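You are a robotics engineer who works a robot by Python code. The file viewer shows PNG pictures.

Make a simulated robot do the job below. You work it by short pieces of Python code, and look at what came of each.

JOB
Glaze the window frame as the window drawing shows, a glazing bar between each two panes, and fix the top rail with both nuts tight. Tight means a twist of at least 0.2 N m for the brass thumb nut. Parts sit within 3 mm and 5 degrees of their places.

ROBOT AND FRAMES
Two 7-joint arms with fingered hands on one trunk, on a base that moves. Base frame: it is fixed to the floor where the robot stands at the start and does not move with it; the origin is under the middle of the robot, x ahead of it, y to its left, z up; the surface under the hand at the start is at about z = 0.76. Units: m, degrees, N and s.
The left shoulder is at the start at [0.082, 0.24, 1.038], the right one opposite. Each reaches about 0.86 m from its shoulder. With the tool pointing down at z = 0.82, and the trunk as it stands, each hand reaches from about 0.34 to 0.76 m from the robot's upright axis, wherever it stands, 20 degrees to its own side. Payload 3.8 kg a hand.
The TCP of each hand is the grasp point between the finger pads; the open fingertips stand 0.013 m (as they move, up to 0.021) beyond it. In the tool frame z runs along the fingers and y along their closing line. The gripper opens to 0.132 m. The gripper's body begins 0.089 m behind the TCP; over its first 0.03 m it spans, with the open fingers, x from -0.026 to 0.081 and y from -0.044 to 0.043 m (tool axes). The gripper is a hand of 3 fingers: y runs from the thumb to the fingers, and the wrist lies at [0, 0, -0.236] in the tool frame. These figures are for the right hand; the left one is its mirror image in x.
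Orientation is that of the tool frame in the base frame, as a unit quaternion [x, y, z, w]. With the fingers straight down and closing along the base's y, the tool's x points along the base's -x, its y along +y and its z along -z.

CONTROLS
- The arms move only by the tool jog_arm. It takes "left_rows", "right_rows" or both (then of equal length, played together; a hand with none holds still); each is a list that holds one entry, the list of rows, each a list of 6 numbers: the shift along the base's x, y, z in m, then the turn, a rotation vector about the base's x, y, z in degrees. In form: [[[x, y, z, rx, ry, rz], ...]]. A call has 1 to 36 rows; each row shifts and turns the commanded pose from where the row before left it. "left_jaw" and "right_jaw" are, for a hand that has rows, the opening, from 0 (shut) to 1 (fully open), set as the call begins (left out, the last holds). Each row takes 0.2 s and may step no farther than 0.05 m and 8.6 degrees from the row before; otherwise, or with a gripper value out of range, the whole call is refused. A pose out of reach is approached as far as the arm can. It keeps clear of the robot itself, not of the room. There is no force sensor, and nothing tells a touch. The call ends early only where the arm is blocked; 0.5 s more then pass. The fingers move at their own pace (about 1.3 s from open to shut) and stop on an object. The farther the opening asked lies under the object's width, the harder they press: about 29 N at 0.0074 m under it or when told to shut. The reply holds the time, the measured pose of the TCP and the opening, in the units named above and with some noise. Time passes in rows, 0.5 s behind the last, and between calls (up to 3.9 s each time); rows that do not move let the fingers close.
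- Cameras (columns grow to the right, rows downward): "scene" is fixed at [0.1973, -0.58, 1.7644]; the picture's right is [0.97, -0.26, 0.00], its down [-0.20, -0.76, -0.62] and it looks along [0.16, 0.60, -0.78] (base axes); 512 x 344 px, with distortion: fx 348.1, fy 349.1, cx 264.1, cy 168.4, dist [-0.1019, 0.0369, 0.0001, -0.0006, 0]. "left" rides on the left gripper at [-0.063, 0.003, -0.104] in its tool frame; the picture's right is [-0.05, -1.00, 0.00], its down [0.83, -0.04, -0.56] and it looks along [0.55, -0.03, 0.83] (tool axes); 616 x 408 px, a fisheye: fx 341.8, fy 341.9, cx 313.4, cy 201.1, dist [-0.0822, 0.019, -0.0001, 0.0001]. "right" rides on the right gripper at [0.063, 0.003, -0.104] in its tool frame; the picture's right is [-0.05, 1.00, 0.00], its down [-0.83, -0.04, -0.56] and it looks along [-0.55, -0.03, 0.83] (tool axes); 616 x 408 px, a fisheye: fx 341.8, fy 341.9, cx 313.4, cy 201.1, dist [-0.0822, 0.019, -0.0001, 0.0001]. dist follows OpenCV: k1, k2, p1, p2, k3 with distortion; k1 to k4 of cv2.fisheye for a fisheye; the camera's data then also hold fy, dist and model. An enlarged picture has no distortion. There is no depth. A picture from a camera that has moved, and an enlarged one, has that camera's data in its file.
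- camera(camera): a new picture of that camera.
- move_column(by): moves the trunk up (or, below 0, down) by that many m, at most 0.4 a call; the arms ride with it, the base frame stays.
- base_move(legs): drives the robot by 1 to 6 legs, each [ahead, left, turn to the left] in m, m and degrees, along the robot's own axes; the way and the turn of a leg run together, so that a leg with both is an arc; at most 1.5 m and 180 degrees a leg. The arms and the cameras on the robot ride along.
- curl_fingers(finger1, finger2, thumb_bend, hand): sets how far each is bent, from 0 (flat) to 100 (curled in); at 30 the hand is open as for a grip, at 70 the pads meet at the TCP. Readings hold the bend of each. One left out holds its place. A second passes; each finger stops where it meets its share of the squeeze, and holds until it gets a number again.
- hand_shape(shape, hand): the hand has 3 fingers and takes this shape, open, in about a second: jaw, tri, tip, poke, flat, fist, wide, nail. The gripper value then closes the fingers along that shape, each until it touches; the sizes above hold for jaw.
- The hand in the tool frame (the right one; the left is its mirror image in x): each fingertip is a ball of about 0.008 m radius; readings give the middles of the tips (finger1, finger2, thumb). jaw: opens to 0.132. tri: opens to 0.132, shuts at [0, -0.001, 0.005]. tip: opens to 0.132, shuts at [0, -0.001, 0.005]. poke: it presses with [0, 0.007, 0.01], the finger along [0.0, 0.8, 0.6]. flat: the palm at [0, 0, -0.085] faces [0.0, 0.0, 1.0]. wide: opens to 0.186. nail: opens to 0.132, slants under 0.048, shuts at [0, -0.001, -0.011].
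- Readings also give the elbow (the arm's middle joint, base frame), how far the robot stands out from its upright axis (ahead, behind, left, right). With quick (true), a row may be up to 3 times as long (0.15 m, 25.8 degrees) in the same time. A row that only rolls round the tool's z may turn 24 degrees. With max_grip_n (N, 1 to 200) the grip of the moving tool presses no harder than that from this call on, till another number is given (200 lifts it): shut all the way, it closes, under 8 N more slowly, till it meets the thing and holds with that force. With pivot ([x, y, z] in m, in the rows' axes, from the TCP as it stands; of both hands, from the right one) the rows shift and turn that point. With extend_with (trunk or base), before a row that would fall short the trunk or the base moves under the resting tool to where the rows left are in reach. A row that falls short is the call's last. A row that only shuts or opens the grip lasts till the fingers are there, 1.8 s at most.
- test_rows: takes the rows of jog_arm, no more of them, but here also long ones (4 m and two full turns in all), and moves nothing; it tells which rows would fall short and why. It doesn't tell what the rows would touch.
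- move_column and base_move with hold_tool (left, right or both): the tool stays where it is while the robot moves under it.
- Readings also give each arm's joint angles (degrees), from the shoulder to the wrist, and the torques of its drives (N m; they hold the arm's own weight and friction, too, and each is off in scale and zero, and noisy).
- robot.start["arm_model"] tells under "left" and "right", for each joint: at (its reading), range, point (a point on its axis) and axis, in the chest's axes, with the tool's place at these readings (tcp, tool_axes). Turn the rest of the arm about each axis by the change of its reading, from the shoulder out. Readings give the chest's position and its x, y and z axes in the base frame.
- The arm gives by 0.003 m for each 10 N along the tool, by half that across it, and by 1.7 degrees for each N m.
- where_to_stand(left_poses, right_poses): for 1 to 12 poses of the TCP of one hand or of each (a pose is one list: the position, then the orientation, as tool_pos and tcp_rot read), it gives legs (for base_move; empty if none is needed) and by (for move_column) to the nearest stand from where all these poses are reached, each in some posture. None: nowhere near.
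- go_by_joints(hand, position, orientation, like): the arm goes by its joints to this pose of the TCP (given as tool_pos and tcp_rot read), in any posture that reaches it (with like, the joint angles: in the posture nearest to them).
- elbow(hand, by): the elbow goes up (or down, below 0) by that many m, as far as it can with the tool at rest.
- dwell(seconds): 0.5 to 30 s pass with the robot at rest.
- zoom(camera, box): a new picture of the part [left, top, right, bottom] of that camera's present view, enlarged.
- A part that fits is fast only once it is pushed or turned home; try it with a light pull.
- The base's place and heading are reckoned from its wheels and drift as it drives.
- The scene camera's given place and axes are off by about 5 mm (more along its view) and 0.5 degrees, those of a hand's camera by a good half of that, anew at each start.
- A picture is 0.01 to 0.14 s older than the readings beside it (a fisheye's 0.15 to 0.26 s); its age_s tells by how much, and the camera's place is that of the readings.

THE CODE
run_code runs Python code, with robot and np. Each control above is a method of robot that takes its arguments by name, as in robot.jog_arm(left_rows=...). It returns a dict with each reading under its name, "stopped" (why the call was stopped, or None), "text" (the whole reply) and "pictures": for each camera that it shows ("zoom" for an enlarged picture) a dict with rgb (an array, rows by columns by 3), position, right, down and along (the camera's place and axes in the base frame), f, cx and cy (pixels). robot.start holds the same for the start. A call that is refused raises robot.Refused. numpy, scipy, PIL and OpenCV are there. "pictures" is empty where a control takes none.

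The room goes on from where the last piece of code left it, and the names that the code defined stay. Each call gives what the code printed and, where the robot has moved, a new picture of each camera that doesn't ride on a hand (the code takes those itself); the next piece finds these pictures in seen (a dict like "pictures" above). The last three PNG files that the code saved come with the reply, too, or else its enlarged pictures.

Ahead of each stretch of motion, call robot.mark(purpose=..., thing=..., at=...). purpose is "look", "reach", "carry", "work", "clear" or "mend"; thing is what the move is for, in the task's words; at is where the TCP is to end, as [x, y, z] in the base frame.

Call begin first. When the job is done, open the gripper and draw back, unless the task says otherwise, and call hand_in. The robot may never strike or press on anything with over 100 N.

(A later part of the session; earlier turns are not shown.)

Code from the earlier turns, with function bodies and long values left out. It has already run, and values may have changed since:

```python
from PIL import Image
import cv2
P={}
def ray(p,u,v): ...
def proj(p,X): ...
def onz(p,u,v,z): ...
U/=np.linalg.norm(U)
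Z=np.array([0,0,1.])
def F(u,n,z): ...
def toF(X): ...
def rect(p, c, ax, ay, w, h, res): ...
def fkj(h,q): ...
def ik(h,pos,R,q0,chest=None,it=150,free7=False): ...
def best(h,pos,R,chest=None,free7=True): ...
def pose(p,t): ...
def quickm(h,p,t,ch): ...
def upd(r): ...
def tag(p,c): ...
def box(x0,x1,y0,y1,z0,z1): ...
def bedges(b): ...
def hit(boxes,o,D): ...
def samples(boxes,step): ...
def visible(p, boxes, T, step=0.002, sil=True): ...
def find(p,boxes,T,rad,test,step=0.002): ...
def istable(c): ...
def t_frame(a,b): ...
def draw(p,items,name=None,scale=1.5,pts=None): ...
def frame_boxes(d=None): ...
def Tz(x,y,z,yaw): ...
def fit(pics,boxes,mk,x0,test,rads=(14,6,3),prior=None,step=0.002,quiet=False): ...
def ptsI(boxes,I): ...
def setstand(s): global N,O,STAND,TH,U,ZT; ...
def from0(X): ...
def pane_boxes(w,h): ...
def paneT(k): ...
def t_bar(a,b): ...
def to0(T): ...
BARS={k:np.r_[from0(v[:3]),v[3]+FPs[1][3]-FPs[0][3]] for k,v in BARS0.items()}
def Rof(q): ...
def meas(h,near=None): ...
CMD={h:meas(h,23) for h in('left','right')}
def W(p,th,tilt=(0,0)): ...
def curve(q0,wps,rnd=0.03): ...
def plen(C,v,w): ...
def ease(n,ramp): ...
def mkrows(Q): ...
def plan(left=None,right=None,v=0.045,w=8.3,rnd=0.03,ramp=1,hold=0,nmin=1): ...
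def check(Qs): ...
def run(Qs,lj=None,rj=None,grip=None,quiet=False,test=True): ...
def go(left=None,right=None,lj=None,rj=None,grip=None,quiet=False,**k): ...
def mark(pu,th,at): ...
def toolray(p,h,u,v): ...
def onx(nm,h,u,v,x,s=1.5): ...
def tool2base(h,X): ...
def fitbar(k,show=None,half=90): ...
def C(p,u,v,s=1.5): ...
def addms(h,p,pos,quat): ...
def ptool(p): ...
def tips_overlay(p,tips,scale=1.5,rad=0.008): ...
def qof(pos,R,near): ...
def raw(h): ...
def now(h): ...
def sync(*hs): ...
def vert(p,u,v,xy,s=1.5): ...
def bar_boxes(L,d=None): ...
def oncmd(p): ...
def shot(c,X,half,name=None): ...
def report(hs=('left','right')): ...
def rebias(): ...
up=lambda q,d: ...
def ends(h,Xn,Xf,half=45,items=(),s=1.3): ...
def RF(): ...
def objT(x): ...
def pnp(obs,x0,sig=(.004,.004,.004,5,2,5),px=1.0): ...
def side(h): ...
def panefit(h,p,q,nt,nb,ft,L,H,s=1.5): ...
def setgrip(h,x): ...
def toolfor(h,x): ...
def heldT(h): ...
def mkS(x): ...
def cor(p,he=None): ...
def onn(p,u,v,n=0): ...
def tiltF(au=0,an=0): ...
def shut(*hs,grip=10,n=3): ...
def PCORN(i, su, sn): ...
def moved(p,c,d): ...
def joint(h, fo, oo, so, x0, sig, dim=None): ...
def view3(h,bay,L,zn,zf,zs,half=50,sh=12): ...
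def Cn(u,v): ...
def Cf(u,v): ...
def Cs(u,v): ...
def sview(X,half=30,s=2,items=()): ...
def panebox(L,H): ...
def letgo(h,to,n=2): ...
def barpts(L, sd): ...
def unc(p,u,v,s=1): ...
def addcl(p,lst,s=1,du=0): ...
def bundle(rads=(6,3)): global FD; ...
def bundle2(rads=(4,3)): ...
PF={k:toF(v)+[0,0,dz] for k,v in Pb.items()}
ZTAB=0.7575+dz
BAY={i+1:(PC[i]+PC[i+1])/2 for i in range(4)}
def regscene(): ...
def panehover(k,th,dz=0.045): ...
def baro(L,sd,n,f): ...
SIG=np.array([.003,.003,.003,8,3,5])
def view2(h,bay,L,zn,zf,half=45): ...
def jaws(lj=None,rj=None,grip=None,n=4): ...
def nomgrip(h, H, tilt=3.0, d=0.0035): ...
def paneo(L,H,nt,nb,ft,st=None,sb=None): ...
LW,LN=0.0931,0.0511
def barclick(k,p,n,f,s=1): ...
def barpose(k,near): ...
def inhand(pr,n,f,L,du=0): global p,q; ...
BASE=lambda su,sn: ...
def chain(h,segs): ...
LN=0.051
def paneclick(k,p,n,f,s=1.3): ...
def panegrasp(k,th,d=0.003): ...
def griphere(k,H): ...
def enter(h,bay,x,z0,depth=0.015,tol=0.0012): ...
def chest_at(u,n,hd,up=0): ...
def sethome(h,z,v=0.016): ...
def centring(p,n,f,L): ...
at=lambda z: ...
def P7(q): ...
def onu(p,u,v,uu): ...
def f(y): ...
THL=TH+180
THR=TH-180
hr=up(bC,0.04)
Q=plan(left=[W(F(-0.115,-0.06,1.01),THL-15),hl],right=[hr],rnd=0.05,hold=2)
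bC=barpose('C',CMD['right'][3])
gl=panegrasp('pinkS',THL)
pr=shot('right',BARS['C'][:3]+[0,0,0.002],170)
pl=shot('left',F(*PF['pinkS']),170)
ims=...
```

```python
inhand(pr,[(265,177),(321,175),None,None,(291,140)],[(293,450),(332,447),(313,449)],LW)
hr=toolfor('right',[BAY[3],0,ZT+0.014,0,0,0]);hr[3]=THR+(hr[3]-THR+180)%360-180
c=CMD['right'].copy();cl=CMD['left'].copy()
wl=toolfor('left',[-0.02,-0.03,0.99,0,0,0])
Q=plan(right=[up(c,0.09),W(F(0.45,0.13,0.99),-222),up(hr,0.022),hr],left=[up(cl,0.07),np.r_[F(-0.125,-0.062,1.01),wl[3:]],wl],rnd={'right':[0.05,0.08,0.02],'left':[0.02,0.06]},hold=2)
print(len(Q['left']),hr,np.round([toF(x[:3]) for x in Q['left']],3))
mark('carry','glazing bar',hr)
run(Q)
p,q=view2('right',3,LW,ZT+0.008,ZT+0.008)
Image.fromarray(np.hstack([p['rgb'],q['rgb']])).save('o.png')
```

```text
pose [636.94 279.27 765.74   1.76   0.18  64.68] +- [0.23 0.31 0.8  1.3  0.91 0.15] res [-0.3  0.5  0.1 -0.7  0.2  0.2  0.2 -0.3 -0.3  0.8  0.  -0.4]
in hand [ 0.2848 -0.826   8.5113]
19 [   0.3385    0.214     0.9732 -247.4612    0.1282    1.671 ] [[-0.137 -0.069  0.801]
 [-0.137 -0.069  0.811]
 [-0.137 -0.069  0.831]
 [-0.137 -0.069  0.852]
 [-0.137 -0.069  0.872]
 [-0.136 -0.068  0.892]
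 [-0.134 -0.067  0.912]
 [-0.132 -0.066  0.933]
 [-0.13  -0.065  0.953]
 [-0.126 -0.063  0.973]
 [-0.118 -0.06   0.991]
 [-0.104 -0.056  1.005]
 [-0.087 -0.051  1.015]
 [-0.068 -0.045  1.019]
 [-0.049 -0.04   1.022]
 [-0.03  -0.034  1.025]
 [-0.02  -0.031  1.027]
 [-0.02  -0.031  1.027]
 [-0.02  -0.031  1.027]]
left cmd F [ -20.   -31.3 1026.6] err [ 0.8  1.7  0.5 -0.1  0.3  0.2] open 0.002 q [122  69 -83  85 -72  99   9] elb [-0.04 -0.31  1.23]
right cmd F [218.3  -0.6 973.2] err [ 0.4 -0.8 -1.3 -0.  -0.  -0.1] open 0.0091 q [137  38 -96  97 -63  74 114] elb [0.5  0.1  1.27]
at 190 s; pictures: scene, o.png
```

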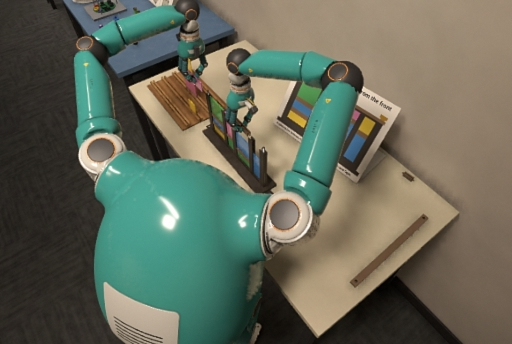

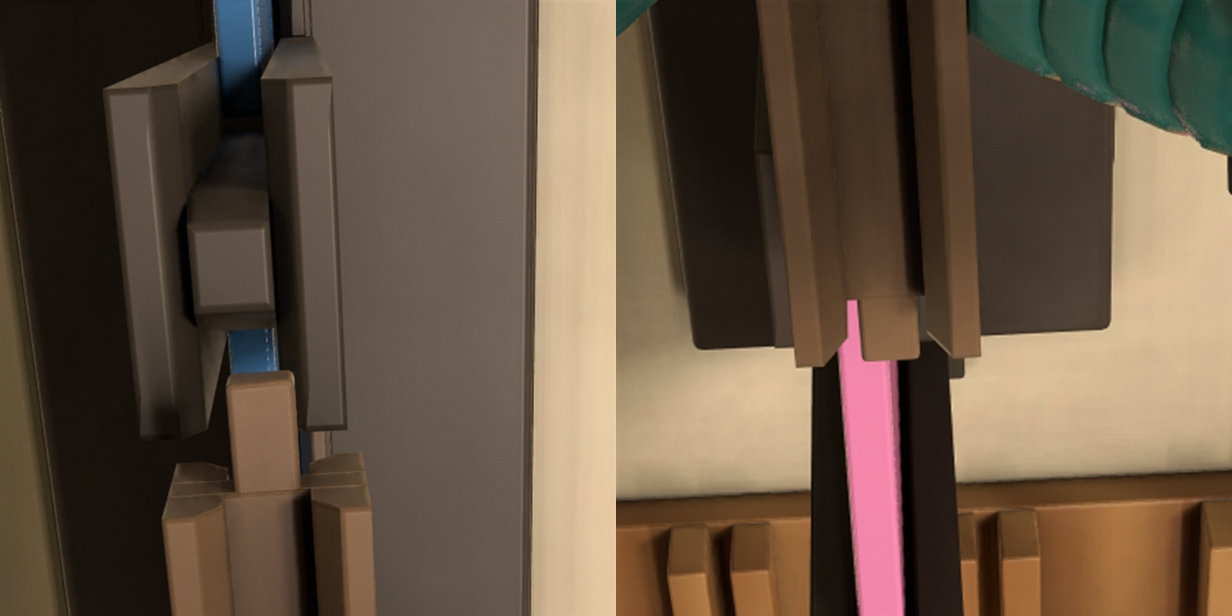

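```python
fo=[(PCORN(4,1,1),Cn(104,90)),(PCORN(4,1,-1),Cn(332,77)),(PCORN(4,-1,1),Cn(139,439)),(PCORN(4,-1,-1),Cn(347,428)),(PCORN(3,1,1),Cf(757,152)),(PCORN(3,-1,1),Cf(775,348)),(BASE(-1,1),Cf(693,350)),(BASE(-1,-1),Cf(1111,328))]
oo=baro(LW,1,[(163,517),(372,506),(176,463),(362,452),(262,383)],[(796,366),(982,356),(890,359)])
x=joint('right',fo,oo,[],[BAY[3],0,ZT+0.014,0,0,0],SIG)
```

```text
part [218.57  -2.03 964.46   0.43   0.79   0.3 ] +- [0.07 0.05 0.19 0.21 0.15 0.05] dH 0.0 
hand off [ 0.02 -2.11 -0.22  0.11  0.14  0.04] res [-1.1 -0.5 -0.1 -0.6  1.6  1.1  0.4  0.5 -1.8  0.1  1.1 -0.9  0.2  0.2 -0.   0.4  0.9  2.   0.1 -0.1  1.7 -0.1 -0.7 -0.7 -1.4 -1.3  0.3 -0.1 -1.3 -1.4  0.5
  1.7]
at 190 s; pictures: none, as the robot has not moved
```

```python
setgrip('right',x)
a=toolfor('right',[BAY[3],0,ZT+0.0092,0,0,0])
mark('carry','glazing bar',a)
go(right=[a],v=0.004,ramp=0,hold=2)
p,q=view2('right',3,LW,ZT+0.005,ZT+0.005)
Image.fromarray(np.hstack([p['rgb'],q['rgb']])).save('o.png')
```

```text
in hand [0.3461 1.1949 8.8003]
right cmd F [218.1   1.5 968.7] err [ 1.  -1.8 -0.1 -0.2  0.   0.2] open 0.0091 q [136  38 -96  96 -62  74 113] elb [0.5  0.1  1.27]
at 191 s; pictures: scene, o.png
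```

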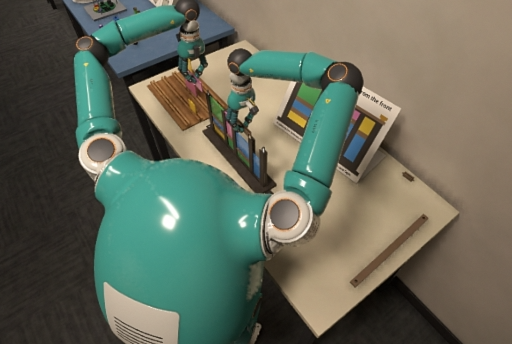

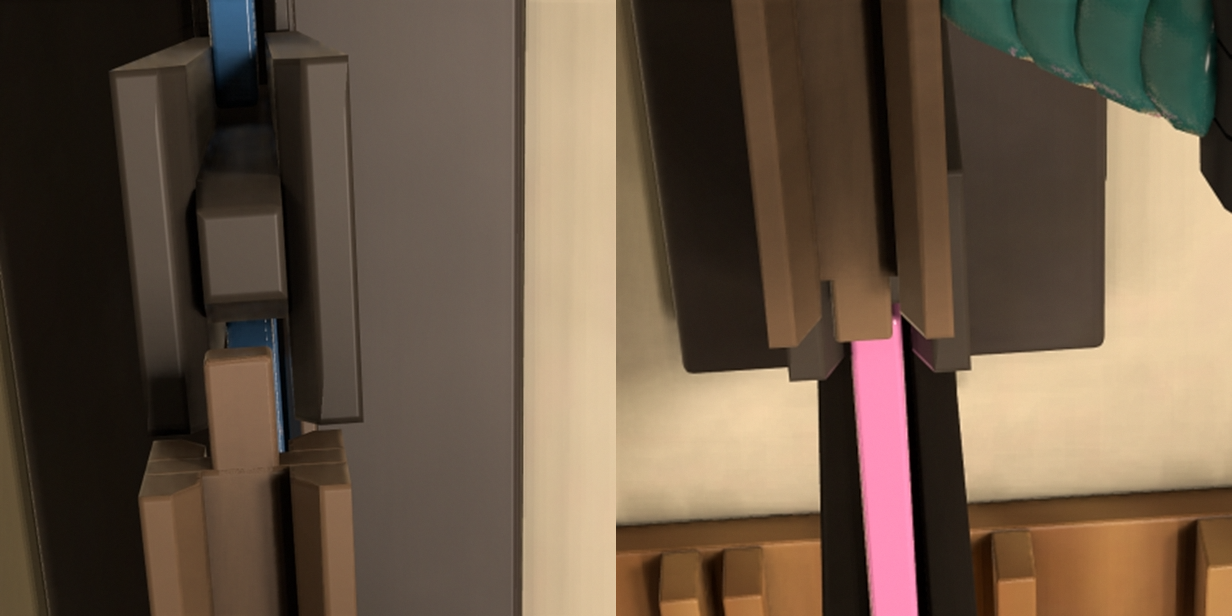

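```python
fo=[(PCORN(4,1,1),Cn(110,71)),(PCORN(4,1,-1),Cn(348,55)),(PCORN(4,-1,1),Cn(148,435)),(PCORN(4,-1,-1),Cn(364,421)),(PCORN(3,1,-1),Cf(962,173)),(PCORN(3,-1,1),Cf(790,381)),(PCORN(3,-1,-1),Cf(971,369)),(BASE(-1,1),Cf(686,373)),(BASE(-1,-1),Cf(1105,346))]
oo=baro(LW,1,[(139,497),(351,486),(153,441),(341,430),(239,361)],[(769,347),(954,336),(864,340)])
x=joint('right',fo,oo,[],[BAY[3],0,ZT+0.009,0,0,0],SIG)
```

```text
part [218.78   0.66 959.83  -0.07  -0.08  -0.14] +- [0.07 0.04 0.18 0.2  0.15 0.04] dH 0.0 
hand off [ 0.35 -1.45 -0.36  0.11 -0.17 -0.01] res [-0.7 -0.2  0.5 -0.4 -0.   0.9 -0.2  0.5  0.9 -2.  -0.5  0.3  0.2  0.8 -1.  -0.1  0.5  0.3  0.6  2.   0.1 -0.5  1.2  0.5 -0.3 -0.4 -1.1 -1.7  0.7 -0.5 -0.8
 -0.6 -0.3  1.2]
at 191 s; pictures: none, as the robot has not moved
```

```python
mark('carry','glazing bar',F(BAY[3],0,0.916))
x[1]=0.00055
enter('right',3,x,ZT+0.009,0.016)
p,q=view2('right',3,LW,ZT-0.005,ZT-0.005)
Image.fromarray(np.hstack([p['rgb'],q['rgb']])).save('o.png')
```

```text
in hand [0.6249 0.6434 8.8511]
right cmd F [217.9   0.9 952.5] err [ 1.  -0.7 -1.2 -0.1 -0.   0.1] open 0.0091 q [135  38 -97  97 -64  73 114] elb [0.5  0.1  1.26]
at 192 s; pictures: scene, o.png
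```

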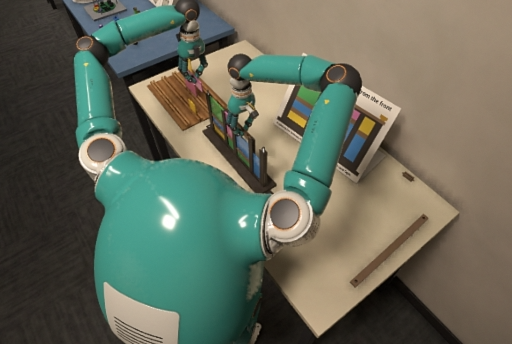

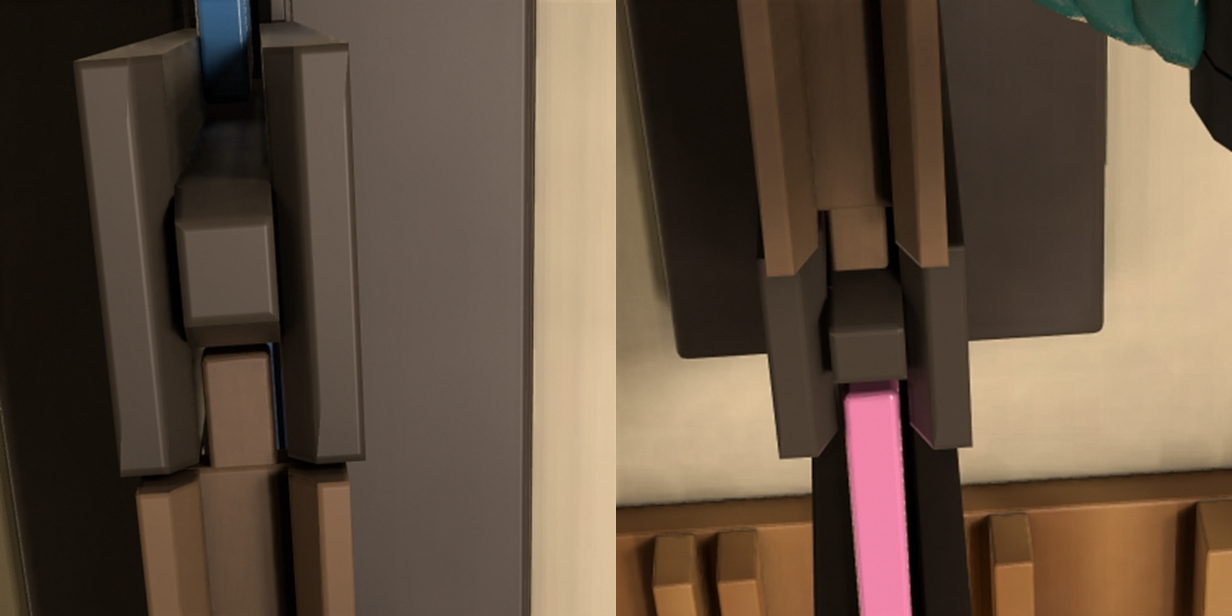

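```python
sethome('right',0.9068,v=0.012)
p,q=view2('right',3,LW,0.907,0.907,55)
s=shot('scene',F(BAY[3],0,0.90),30)
b=cv2.resize(s['rgb'],None,fx=616/s['rgb'].shape[0],fy=616/s['rgb'].shape[0],interpolation=cv2.INTER_CUBIC)
Image.fromarray(np.hstack([p['rgb'],q['rgb'],b[:616]])).save('o.png')
```

```text
right cmd F [217.9   0.9 915.6] err [ 1.  -0.1 -1.2 -0.2  0.1 -0. ] open 0.0091 q [132  36 -99  97 -67  69 115] elb [0.49 0.11 1.24]
at 194 s; pictures: scene
```

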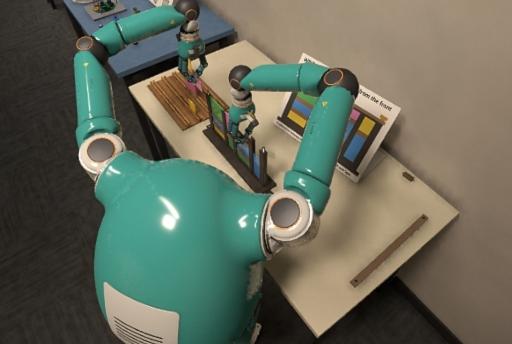

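```python
print(p['rgb'].shape,q['rgb'].shape,b.shape)
Image.fromarray(np.hstack([p['rgb'],q['rgb']])).save('o.png')
Image.fromarray(b).save('o2.png')
```

```text
(616, 616, 3) (616, 616, 3) (616, 912, 3)
at 194 s; pictures: o.png, o2.png
```

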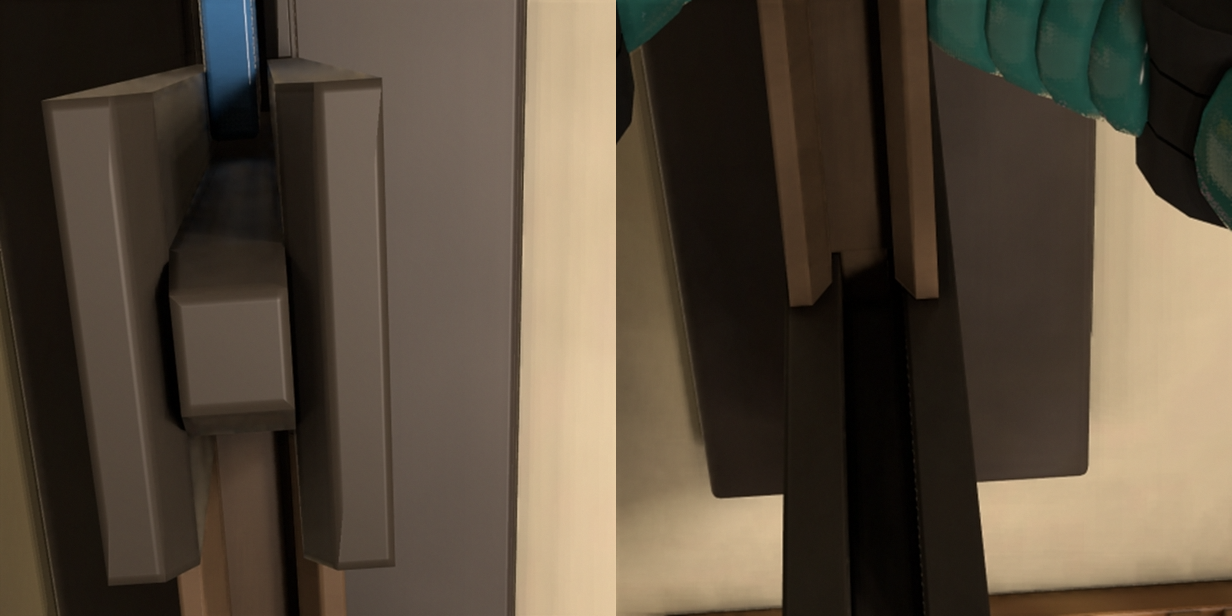

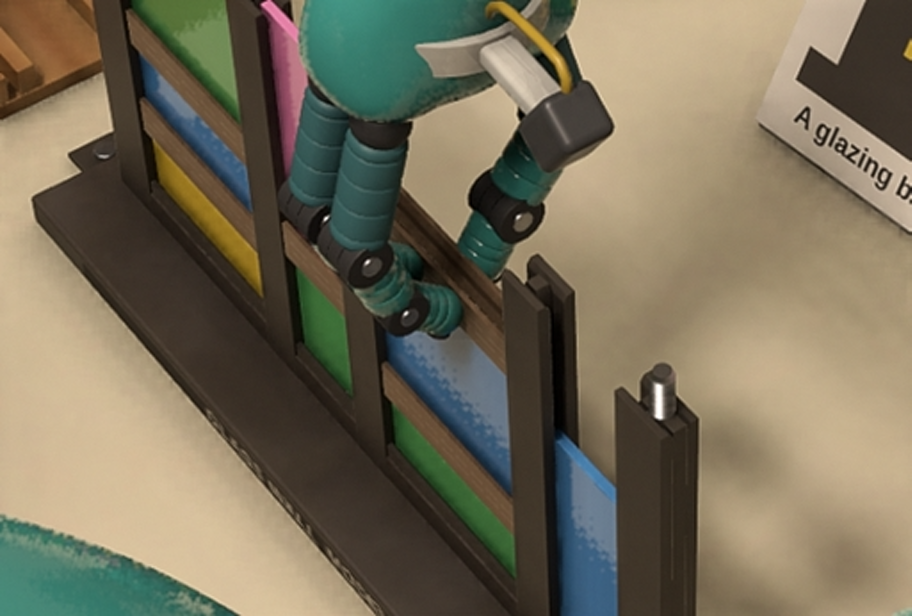

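```python
def pad(Q,pre,n):
    return np.vstack([np.repeat(Q[:1],pre,0),Q,np.repeat(Q[-1:],n-pre-len(Q),0)])
c=CMD['right'].copy();thF=BARS['F'][3]-180
H1=W(F(0.640,0.395,0.835),thF,tiltF(10,0))
Qr=chain('right',[([c],dict(nmin=2,ramp=0))]) if False else None
Qr=plan(right=[up(c,0.07),W(F(0.45,0.08,1.0),-170),W(F(0.68,0.27,0.98),-95,tiltF(4,0)),W(F(0.675,0.36,0.88),thF-3,tiltF(9,0)),H1],rnd=[0.03,0.1,0.08,0.04],hold=2)['right']
hl=toolfor('left',[BAY[3],0,ZT+0.006,0,0,0])
Ql=plan(left=[up(hl,0.028),hl],rnd=0.025,v=0.035,hold=2)['left']
n=len(Qr);print(n,len(Ql))
Q={'right':Qr,'left':pad(Ql,12,n)}
for a,b in zip(Q['right'],Q['left']): print(np.round(toF(a[:3]),3),round(a[3]),np.round(toF(b[:3]),3))
print(check(Q))
```

```text
29 12
[0.218 0.001 0.916] -248 [-0.02  -0.031  1.027]
[0.218 0.001 0.938] -248 [-0.02  -0.031  1.027]
[0.226 0.004 0.979] -245 [-0.02  -0.031  1.027]
[0.25  0.012 0.988] -237 [-0.02  -0.031  1.027]
[0.275 0.02  0.989] -229 [-0.02  -0.031  1.027]
[0.299 0.029 0.991] -221 [-0.02  -0.031  1.027]
[0.324 0.037 0.992] -212 [-0.02  -0.031  1.027]
[0.348 0.045 0.994] -204 [-0.02  -0.031  1.027]
[0.373 0.054 0.995] -196 [-0.02  -0.031  1.027]
[0.397 0.064 0.996] -188 [-0.02  -0.031  1.027]
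[0.422 0.075 0.997] -180 [-0.02  -0.031  1.027]
[0.446 0.088 0.997] -171 [-0.02  -0.031  1.027]
[0.471 0.103 0.996] -163 [-0.02  -0.031  1.027]
[0.496 0.12  0.995] -155 [-0.004 -0.029  1.026]
[0.521 0.139 0.994] -147 [ 0.029 -0.025  1.026]
[0.546 0.159 0.992] -139 [ 0.061 -0.021  1.025]
[0.571 0.18  0.989] -131 [ 0.094 -0.017  1.024]
[0.596 0.201 0.987] -122 [ 0.126 -0.013  1.023]
[0.621 0.222 0.985] -114 [ 0.158 -0.009  1.023]
[0.644 0.243 0.98 ] -106 [ 0.191 -0.005  1.022]
[0.661 0.264 0.971] -98 [ 0.218 -0.001  1.01 ]
[0.673 0.286 0.957] -90 [ 0.218 -0.001  0.993]
[0.677 0.309 0.937] -82 [ 0.218 -0.001  0.993]
[0.677 0.332 0.911] -73 [ 0.218 -0.001  0.993]
[0.671 0.358 0.881] -66 [ 0.218 -0.001  0.993]
[0.652 0.383 0.85 ] -62 [ 0.218 -0.001  0.993]
[0.64  0.395 0.835] -61 [ 0.218 -0.001  0.993]
[0.64  0.395 0.835] -61 [ 0.218 -0.001  0.993]
[0.64  0.395 0.835] -61 [ 0.218 -0.001  0.993]
every row is in reach
at 194 s; pictures: scene
```

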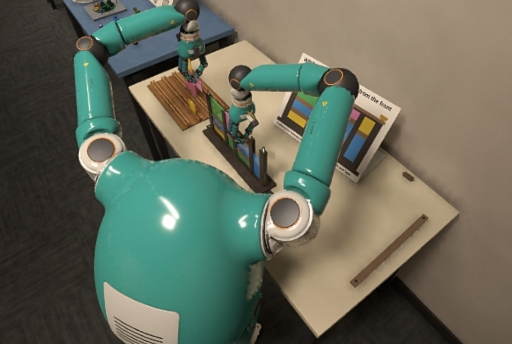

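```python
mark('clear','glazing bar',up(c,0.07))
jaws(rj=0.022,n=2)
mark('carry','short pink pane',hl)
run(Q)
p,q,s=view3('left',3,LW,ZT+0.022,ZT+0.03,ZT+0.02,55,12)
b=raw('right');P['wall1']=b=oncmd(b)
draw(b,[(bar_boxes(LN),Tz(*BARS['F']),(255,0,0))],'o2',2,pts=np.array([F(u,0.48,ZTAB) for u in np.arange(0.4,0.8,0.02)]))
```

```text
open 0.0016 0.0224
right cmd F [640. 395. 835.] err [ 0.8 -0.2 -1.1 -0.2 -0.3  0.3] open 0.0225 q [ 102   91 -100   82  -80   60 -142] elb [0.8  0.13 1.17]
left cmd F [218.5  -1.3 993.3] err [ 1.2  0.2 -0.  -0.1  0.3  0.2] open 0.0015 q [127  48 -82 102 -68  89  46] elb [ 0.02 -0.21  1.23]
at 201 s; pictures: scene, o.png, o2.png
```

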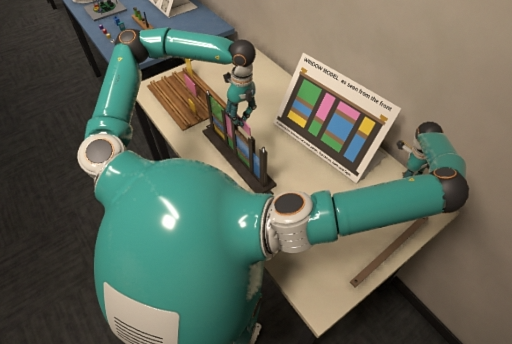

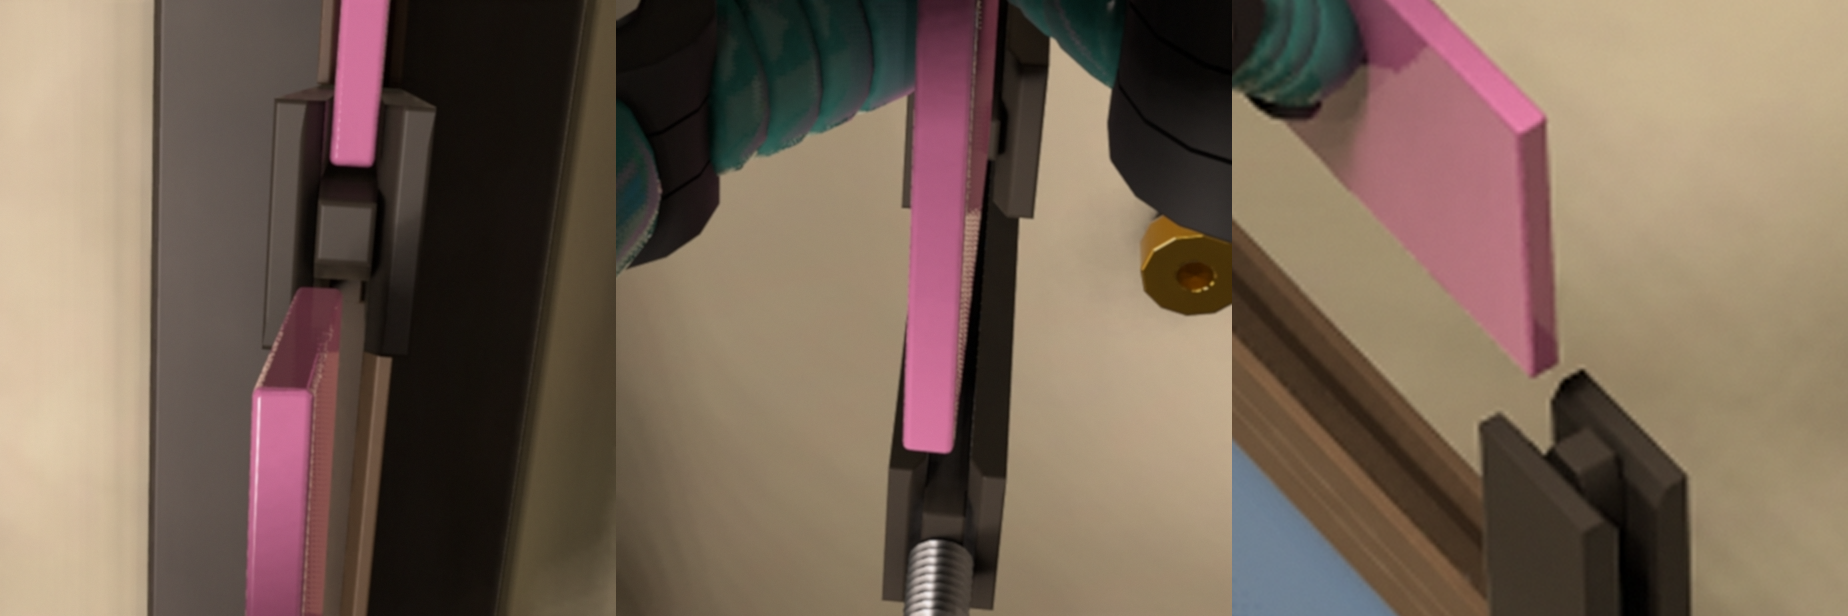

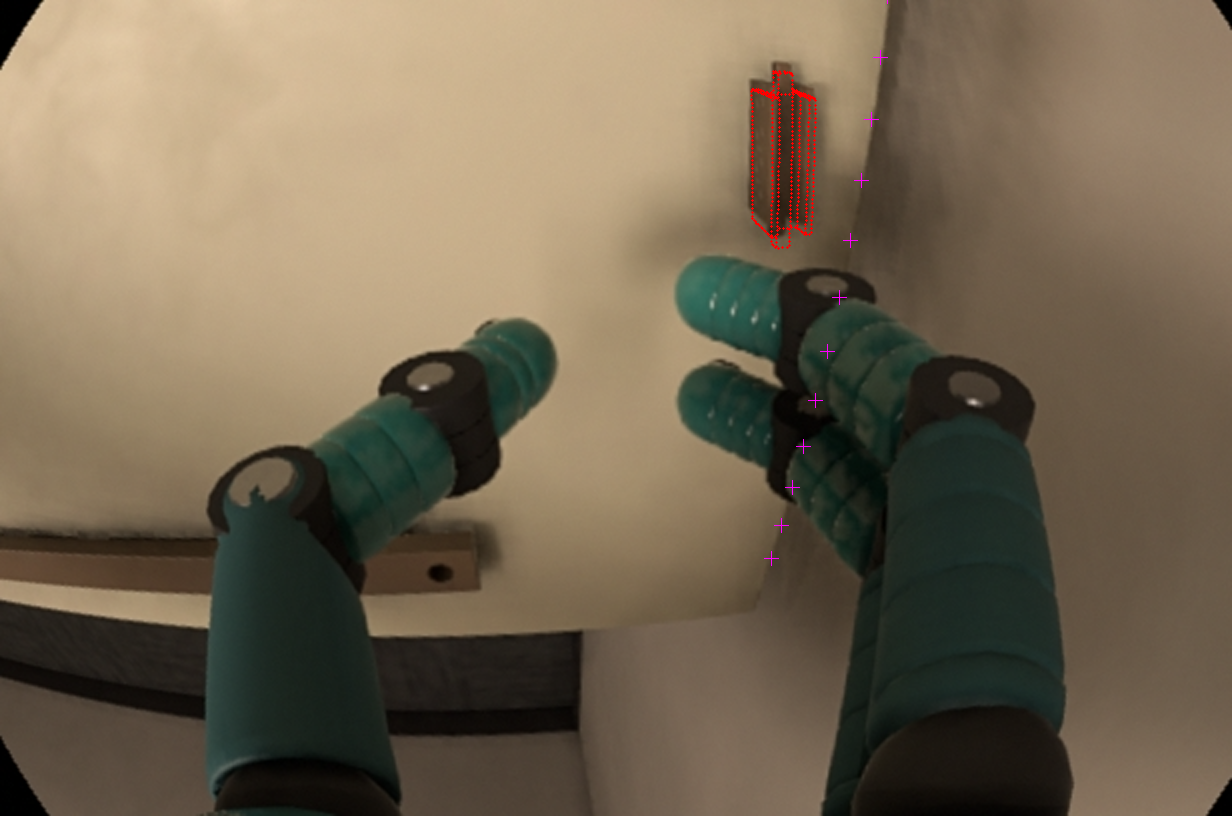

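```python
HS=0.0395
fo=[(PCORN(3,-1,-1),Cn(276,99)),(PCORN(3,-1,1),Cn(435,107)),(PCORN(3,1,-1),Cn(263,347)),(PCORN(3,1,1),Cn(408,354)),(PCORN(4,1,-1),Cf(902,207)),(PCORN(4,1,1),Cf(1034,217)),(PCORN(4,-1,1),Cf(1050,65)),(PCORN(5,-1,-1),Cf(889,470)),(PCORN(5,-1,1),Cf(1006,476)),(PCORN(5,1,-1),Cf(882,600)),(PCORN(5,1,1),Cf(993,609))]
oo,so=paneo(LW,HS,(283,391),(320,289),(928,451),(1531,126),(1546,369))
for X,uv in((PCORN(4,-1,-1),(1480,424)),(PCORN(4,-1,1),(1583,369)),(PCORN(4,1,1),(1687,476))):
    pp,u_,v_=Cs(*uv);print(proj(pp,F(*X))-[u_,v_])
x=joint('left',fo,oo,so,[BAY[3],0,ZT+0.006,0,0,0],SIG,0.001)
```

```text
[-1.0167  1.2982]
[-0.5386  1.3945]
[-0.0811  1.5411]
part [217.1   -1.08 961.3    1.93   2.39   0.8 ] +- [0.09 0.08 0.22 0.17 0.13 0.06] dH -0.8 
hand off [ 0.33 -1.83  0.74 -0.02 -0.15 -0.02] res [-1.2 -0.1  0.3  1.5 -0.9  1.4  1.7  3.9  0.  -1.2 -0.1 -0.5 -0.2 -2.6 -0.3 -2.8  1.1  1.2 -0.  -0.3  0.4  0.4  0.3 -2.2 -0.1 -2.  -0.8  3.5  3.1  4.8  0.2
 -0.5]
at 201 s; pictures: none, as the robot has not moved
```

```python
setgrip('left',x)
a=toolfor('left',[BAY[3],0,ZT+0.003,0,0,0])
mark('carry','short pink pane',a)
go(left=[a],v=0.005,ramp=0,hold=2)
p,q,s=view3('left',3,LW,ZT+0.02,ZT+0.03,ZT+0.018,55,12)
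```

```text
in hand [-1.3977 -2.2804 31.9045]
left cmd F [218.6   0.8 985.7] err [0.9 0.2 0.5 0.3 0.1 0.1] open 0.0015 q [125  48 -82 100 -66  90  44] elb [ 0.02 -0.21  1.23]
at 202 s; pictures: scene, o.png
```

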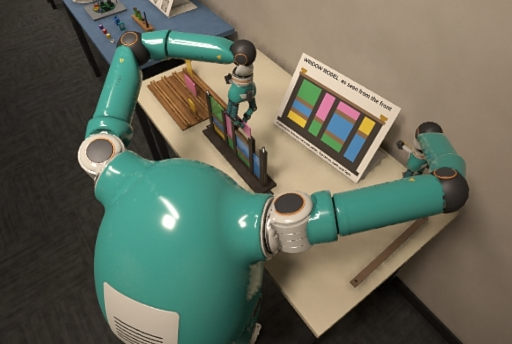

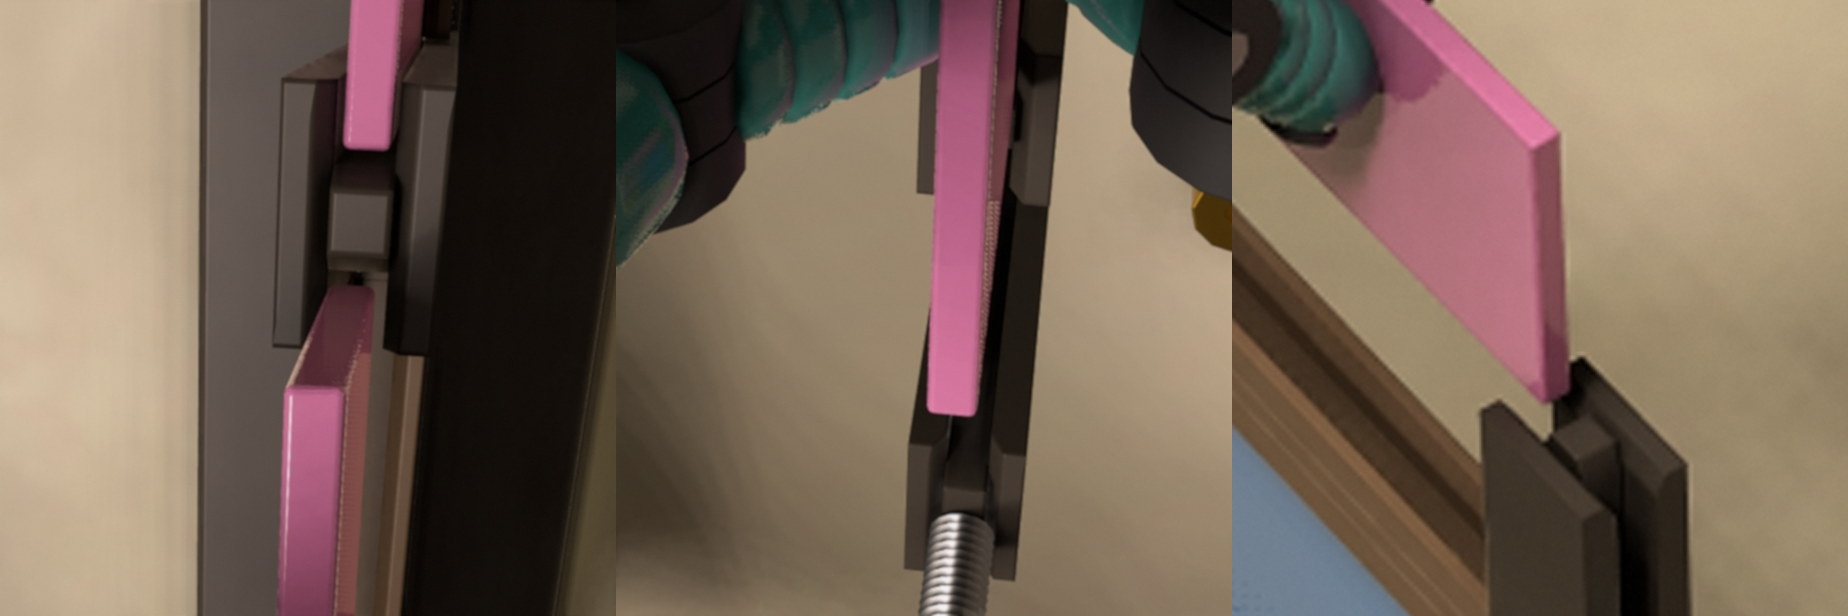

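```python
fo=[(PCORN(3,-1,-1),Cn(281,78)),(PCORN(3,-1,1),Cn(456,90)),(PCORN(3,1,-1),Cn(273,347)),(PCORN(3,1,1),Cn(431,355)),(PCORN(4,1,-1),Cf(917,193)),(PCORN(4,1,1),Cf(1049,206)),(PCORN(4,-1,1),Cf(1062,56)),(PCORN(5,-1,-1),Cf(909,444)),(PCORN(5,-1,1),Cf(1026,456)),(PCORN(5,1,-1),Cf(904,568)),(PCORN(5,1,1),Cf(1016,580))]
oo,so=paneo(LW,HS,(316,389),(352,286),(952,414),(1546,141),(1557,398))
so=[(X,(pp,u_-0.5,v_+1.4)) for X,(pp,u_,v_) in so]
x=joint('left',fo,oo,so,[BAY[3],0,ZT+0.003,0,0,0],SIG,0.001)
```

```text
part [218.26  -0.09 952.67  -0.21  -0.1    0.28] +- [0.09 0.08 0.2  0.17 0.13 0.06] dH -0.13 
hand off [-0.07 -1.73  0.61  0.1  -0.14 -0.05] res [ 0.4  1.6 -0.1 -1.5 -0.5  1.4 -0.1  3.2 -0.4 -0.8  1.1 -0.8  2.1 -1.  -0.7 -1.1  1.  -0.6  0.1  0.3 -0.6  0.5  0.9 -1.3 -1.  -2.  -2.1  2.   3.1  2.8  1.7
 -0.7]
at 202 s; pictures: none, as the robot has not moved
```

```python
mark('carry','short pink pane',F(BAY[3],0,0.942))
enter('left',3,x,ZT+0.002,0.017)
p,q,s=view3('left',3,LW,ZT+0.01,ZT+0.015,ZT+0.005,55,14)
```

```text
in hand [-1.6784 -2.2863 32.9336]
left cmd F [218.8   0.9 968.7] err [ 1.3 -0.4 -0.9  0.2  0.1  0. ] open 0.0015 q [124  48 -83 101 -68  88  44] elb [ 0.02 -0.21  1.22]
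at 204 s; pictures: scene, o.png
```

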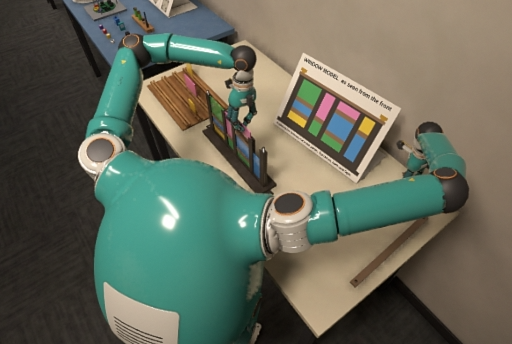

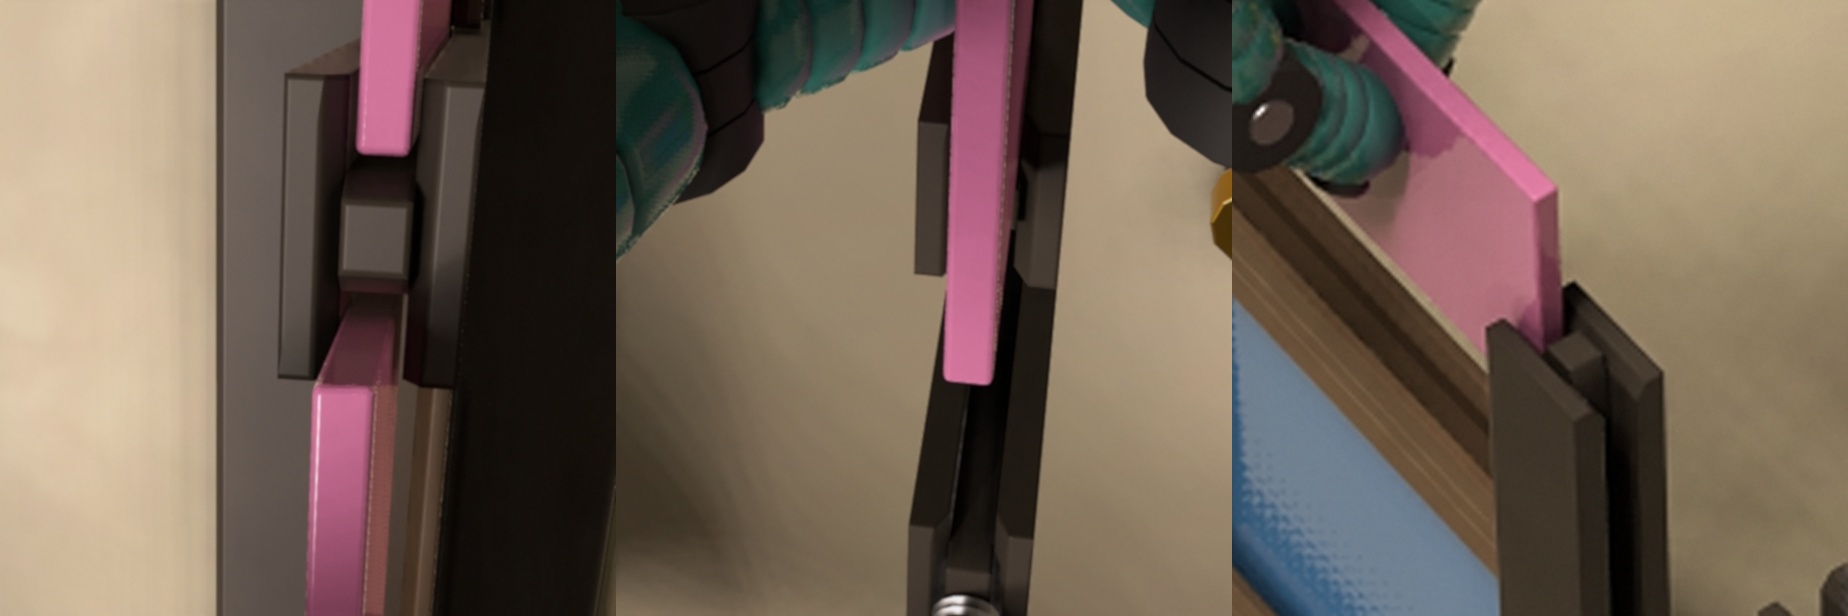

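```python
sethome('left',0.9088,v=0.012)
s=sview(F(BAY[3],0,0.925),26,2)
w1=shot('right',F(0.61,0.47,0.76),110);w2=shot('right',F(0.95,0.5,0.4),110)
Image.fromarray(np.hstack([w1['rgb'],w2['rgb']])).save('o2.png')
```

```text
left cmd F [218.8   0.9 941.8] err [ 0.9 -0.4 -0.3  0.3  0.1 -0. ] open 0.0015 q [122  47 -84 102 -71  86  45] elb [ 0.01 -0.2   1.21]
at 205 s; pictures: scene, o.png, o2.png
```

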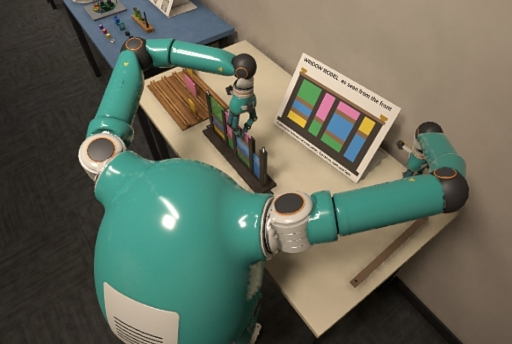

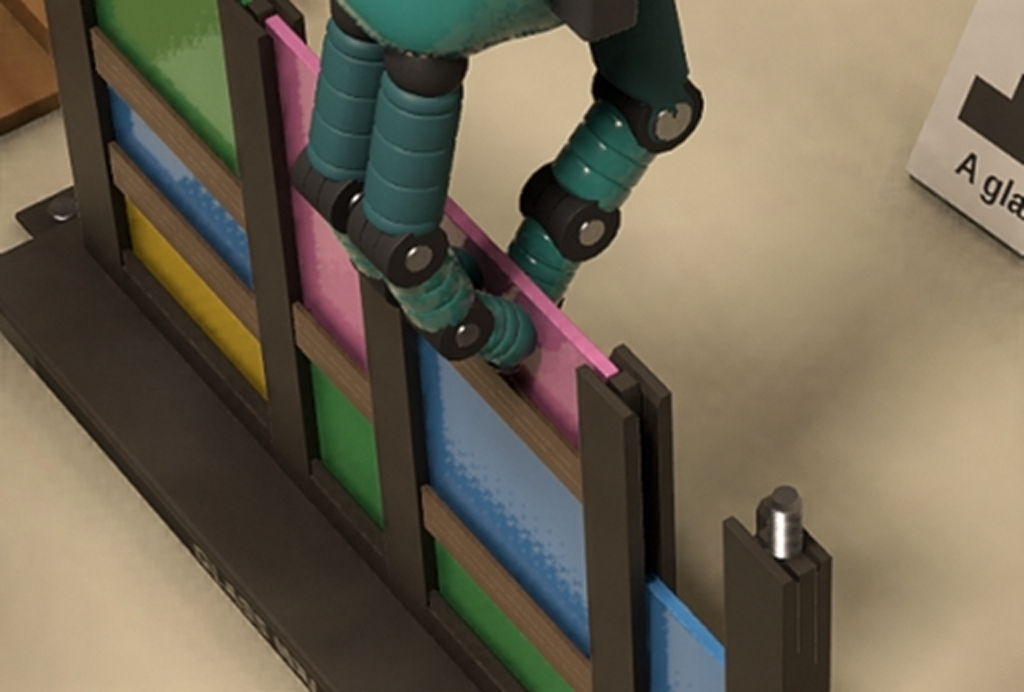

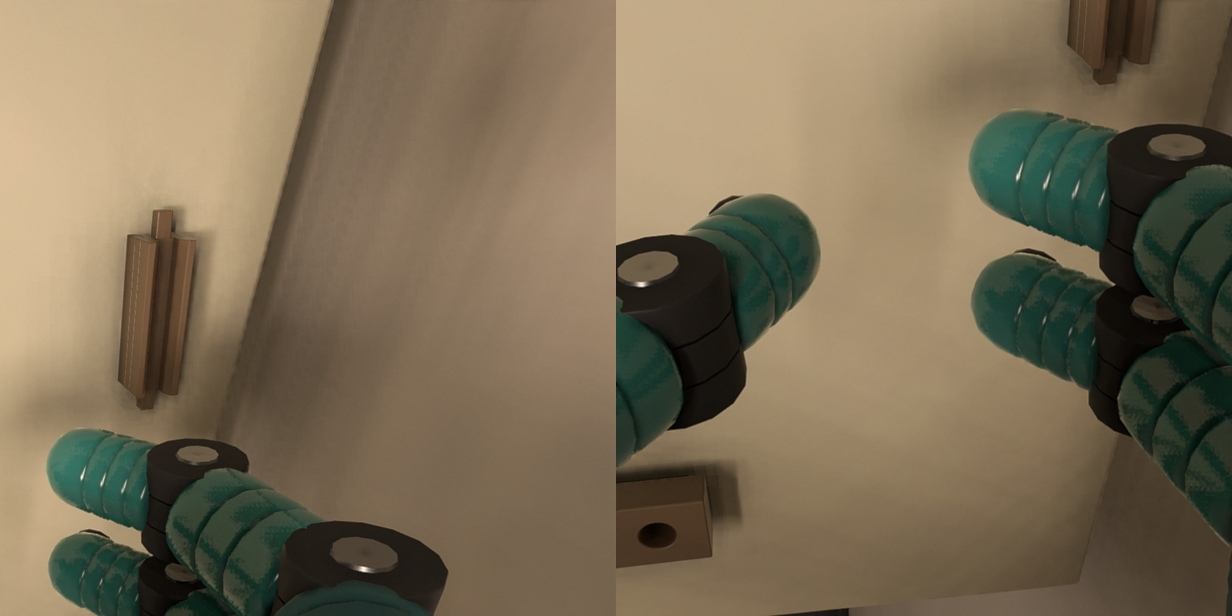

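```python
barclick('F',w1,(163,211),(145,408),1);print(toF(BARS['F'][:3]))
t_,R_=ptool(w1)
for uv in((364,552),(448,573),(197,455),(248,462),(47,468)):
    o,d=ray(*C(w1,*uv,1));o=R_.inv().apply(o-t_);d=R_.inv().apply(d)
    print(uv,[np.round(o+d*(xx-o[0])/d[0],4) for xx in (0.012,0.022)])
print([np.round(toF(onz(*C(w1,*uv,1),0.758)),4) for uv in((333,2),(258,277),(217,430))],toF(onz(*C(w2,1078-616,583,1),0.758)))
ws=shot('scene',F(0.56,0.5,0.83),30);wr=cor(oncmd(raw('right')));wz=cor(shot('right',F(0.56,0.5,0.8),130))
ims=[]
for nn in (0.485,0.5,0.515):
    ims.append(np.vstack([rect(x,F(0.58,nn,0.80),U,Z,0.24,0.2,0.0005) for x in(cor(ws),wr)]))
im=np.hstack(ims).astype(float);im=np.clip((im-60)*2,0,255).astype(np.uint8)
Image.fromarray(im).save('o.png')
```

```text
F [  0.9029   0.0177   0.7643 118.2703] len 0.05069492336846311 moved [-1.6093  1.5084 -2.5333 -0.9211]
[0.6127 0.4483 0.7643]
(364, 552) [array([ 0.012 ,  0.0544, -0.0271]), array([ 0.022 ,  0.0448, -0.0421])]
(448, 573) [array([ 0.012 ,  0.0628, -0.0331]), array([ 0.022 ,  0.0515, -0.047 ])]
(197, 455) [array([0.012 , 0.0399, 0.0091]), array([ 0.022 ,  0.0331, -0.0131])]
(248, 462) [array([0.012 , 0.0482, 0.0048]), array([ 0.022 ,  0.0398, -0.0165])]
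(47, 468) [array([0.012 , 0.011 , 0.0066]), array([ 0.022 ,  0.0099, -0.015 ])]
[array([0.5442, 0.4812, 0.758 ]), array([0.6027, 0.4808, 0.758 ]), array([0.6481, 0.4807, 0.758 ])] [0.8176 0.4808 0.758 ]
at 205 s; pictures: o.png
```

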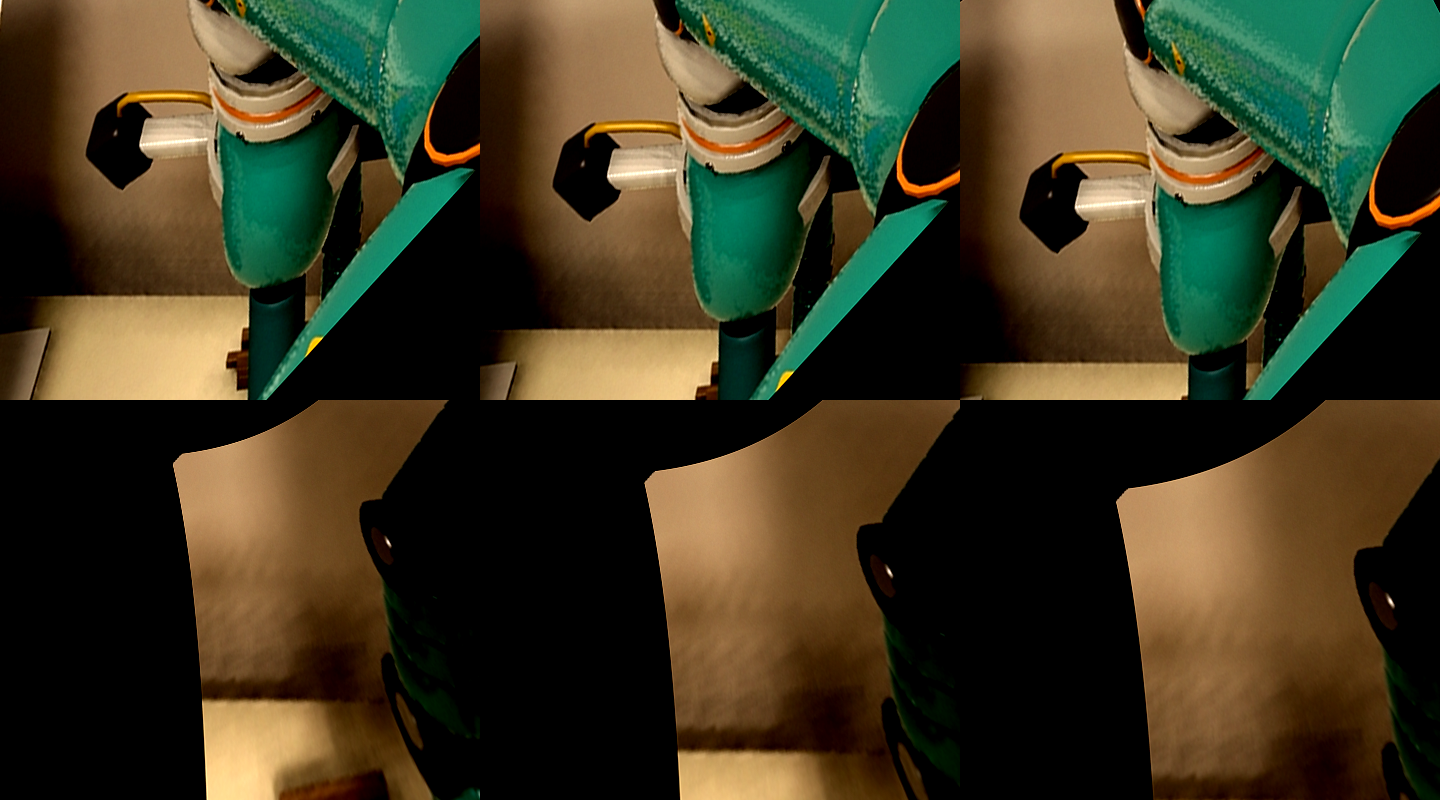

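```python
z=oncmd(tag(robot.zoom(camera='right',box=[235,298,345,408])['pictures']['zoom'],'right'))
Image.fromarray(np.clip(z['rgb'].astype(float)*1.8,0,255).astype(np.uint8)).save('o.png');print(z['rgb'].shape)
```

```text
(616, 616, 3)
at 205 s; pictures: o.png
```

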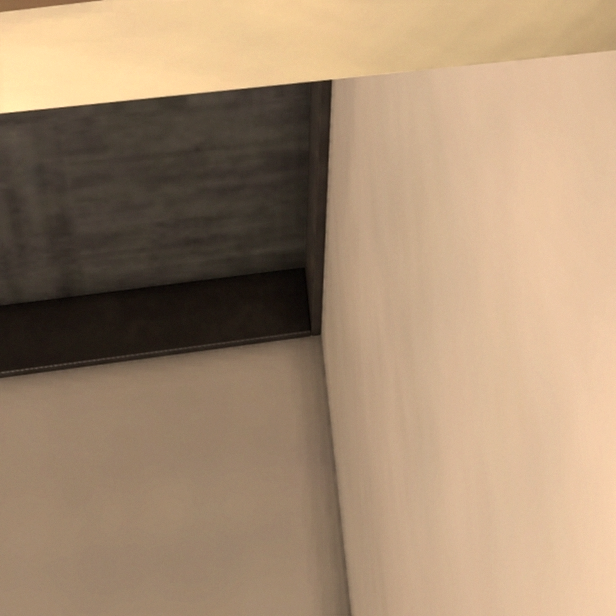

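```python
print('cam',toF(cor(z)['position']))
b0=onz(*C(z,305,269,1),0);print('floor corner',toF(b0),toF(onz(*C(z,0,306,1),0)),toF(onz(*C(z,311,82,1),0)))
print('skirt top',toF(onu(*C(z,311,331,1),toF(b0)[0])))
for zz in (0.08,0.10): print(zz,[np.round(toF(onz(*C(z,*uv,1),zz)),4) for uv in((331,80),(321,336))])
print([np.round(toF(onu(*C(z,*uv,1),toF(b0)[0]+0.012)),4) for uv in((321,336),(351,612))])
```

```text
cam [0.5766 0.3755 0.9369]
floor corner [2.2038 0.4909 0.    ] [2.202  0.1328 0.    ] [1.8442 0.4915 0.    ]
skirt top [2.2038 0.4907 0.0762]
0.08 [array([1.736 , 0.5013, 0.08  ]), array([2.2106, 0.5022, 0.08  ])]
0.1 [array([1.7089, 0.4984, 0.1   ]), array([2.1725, 0.4993, 0.1   ])]
[array([2.2158, 0.5027, 0.0773]), array([2.2158, 0.5037, 0.3589])]
at 205 s; pictures: none, as the robot has not moved
```

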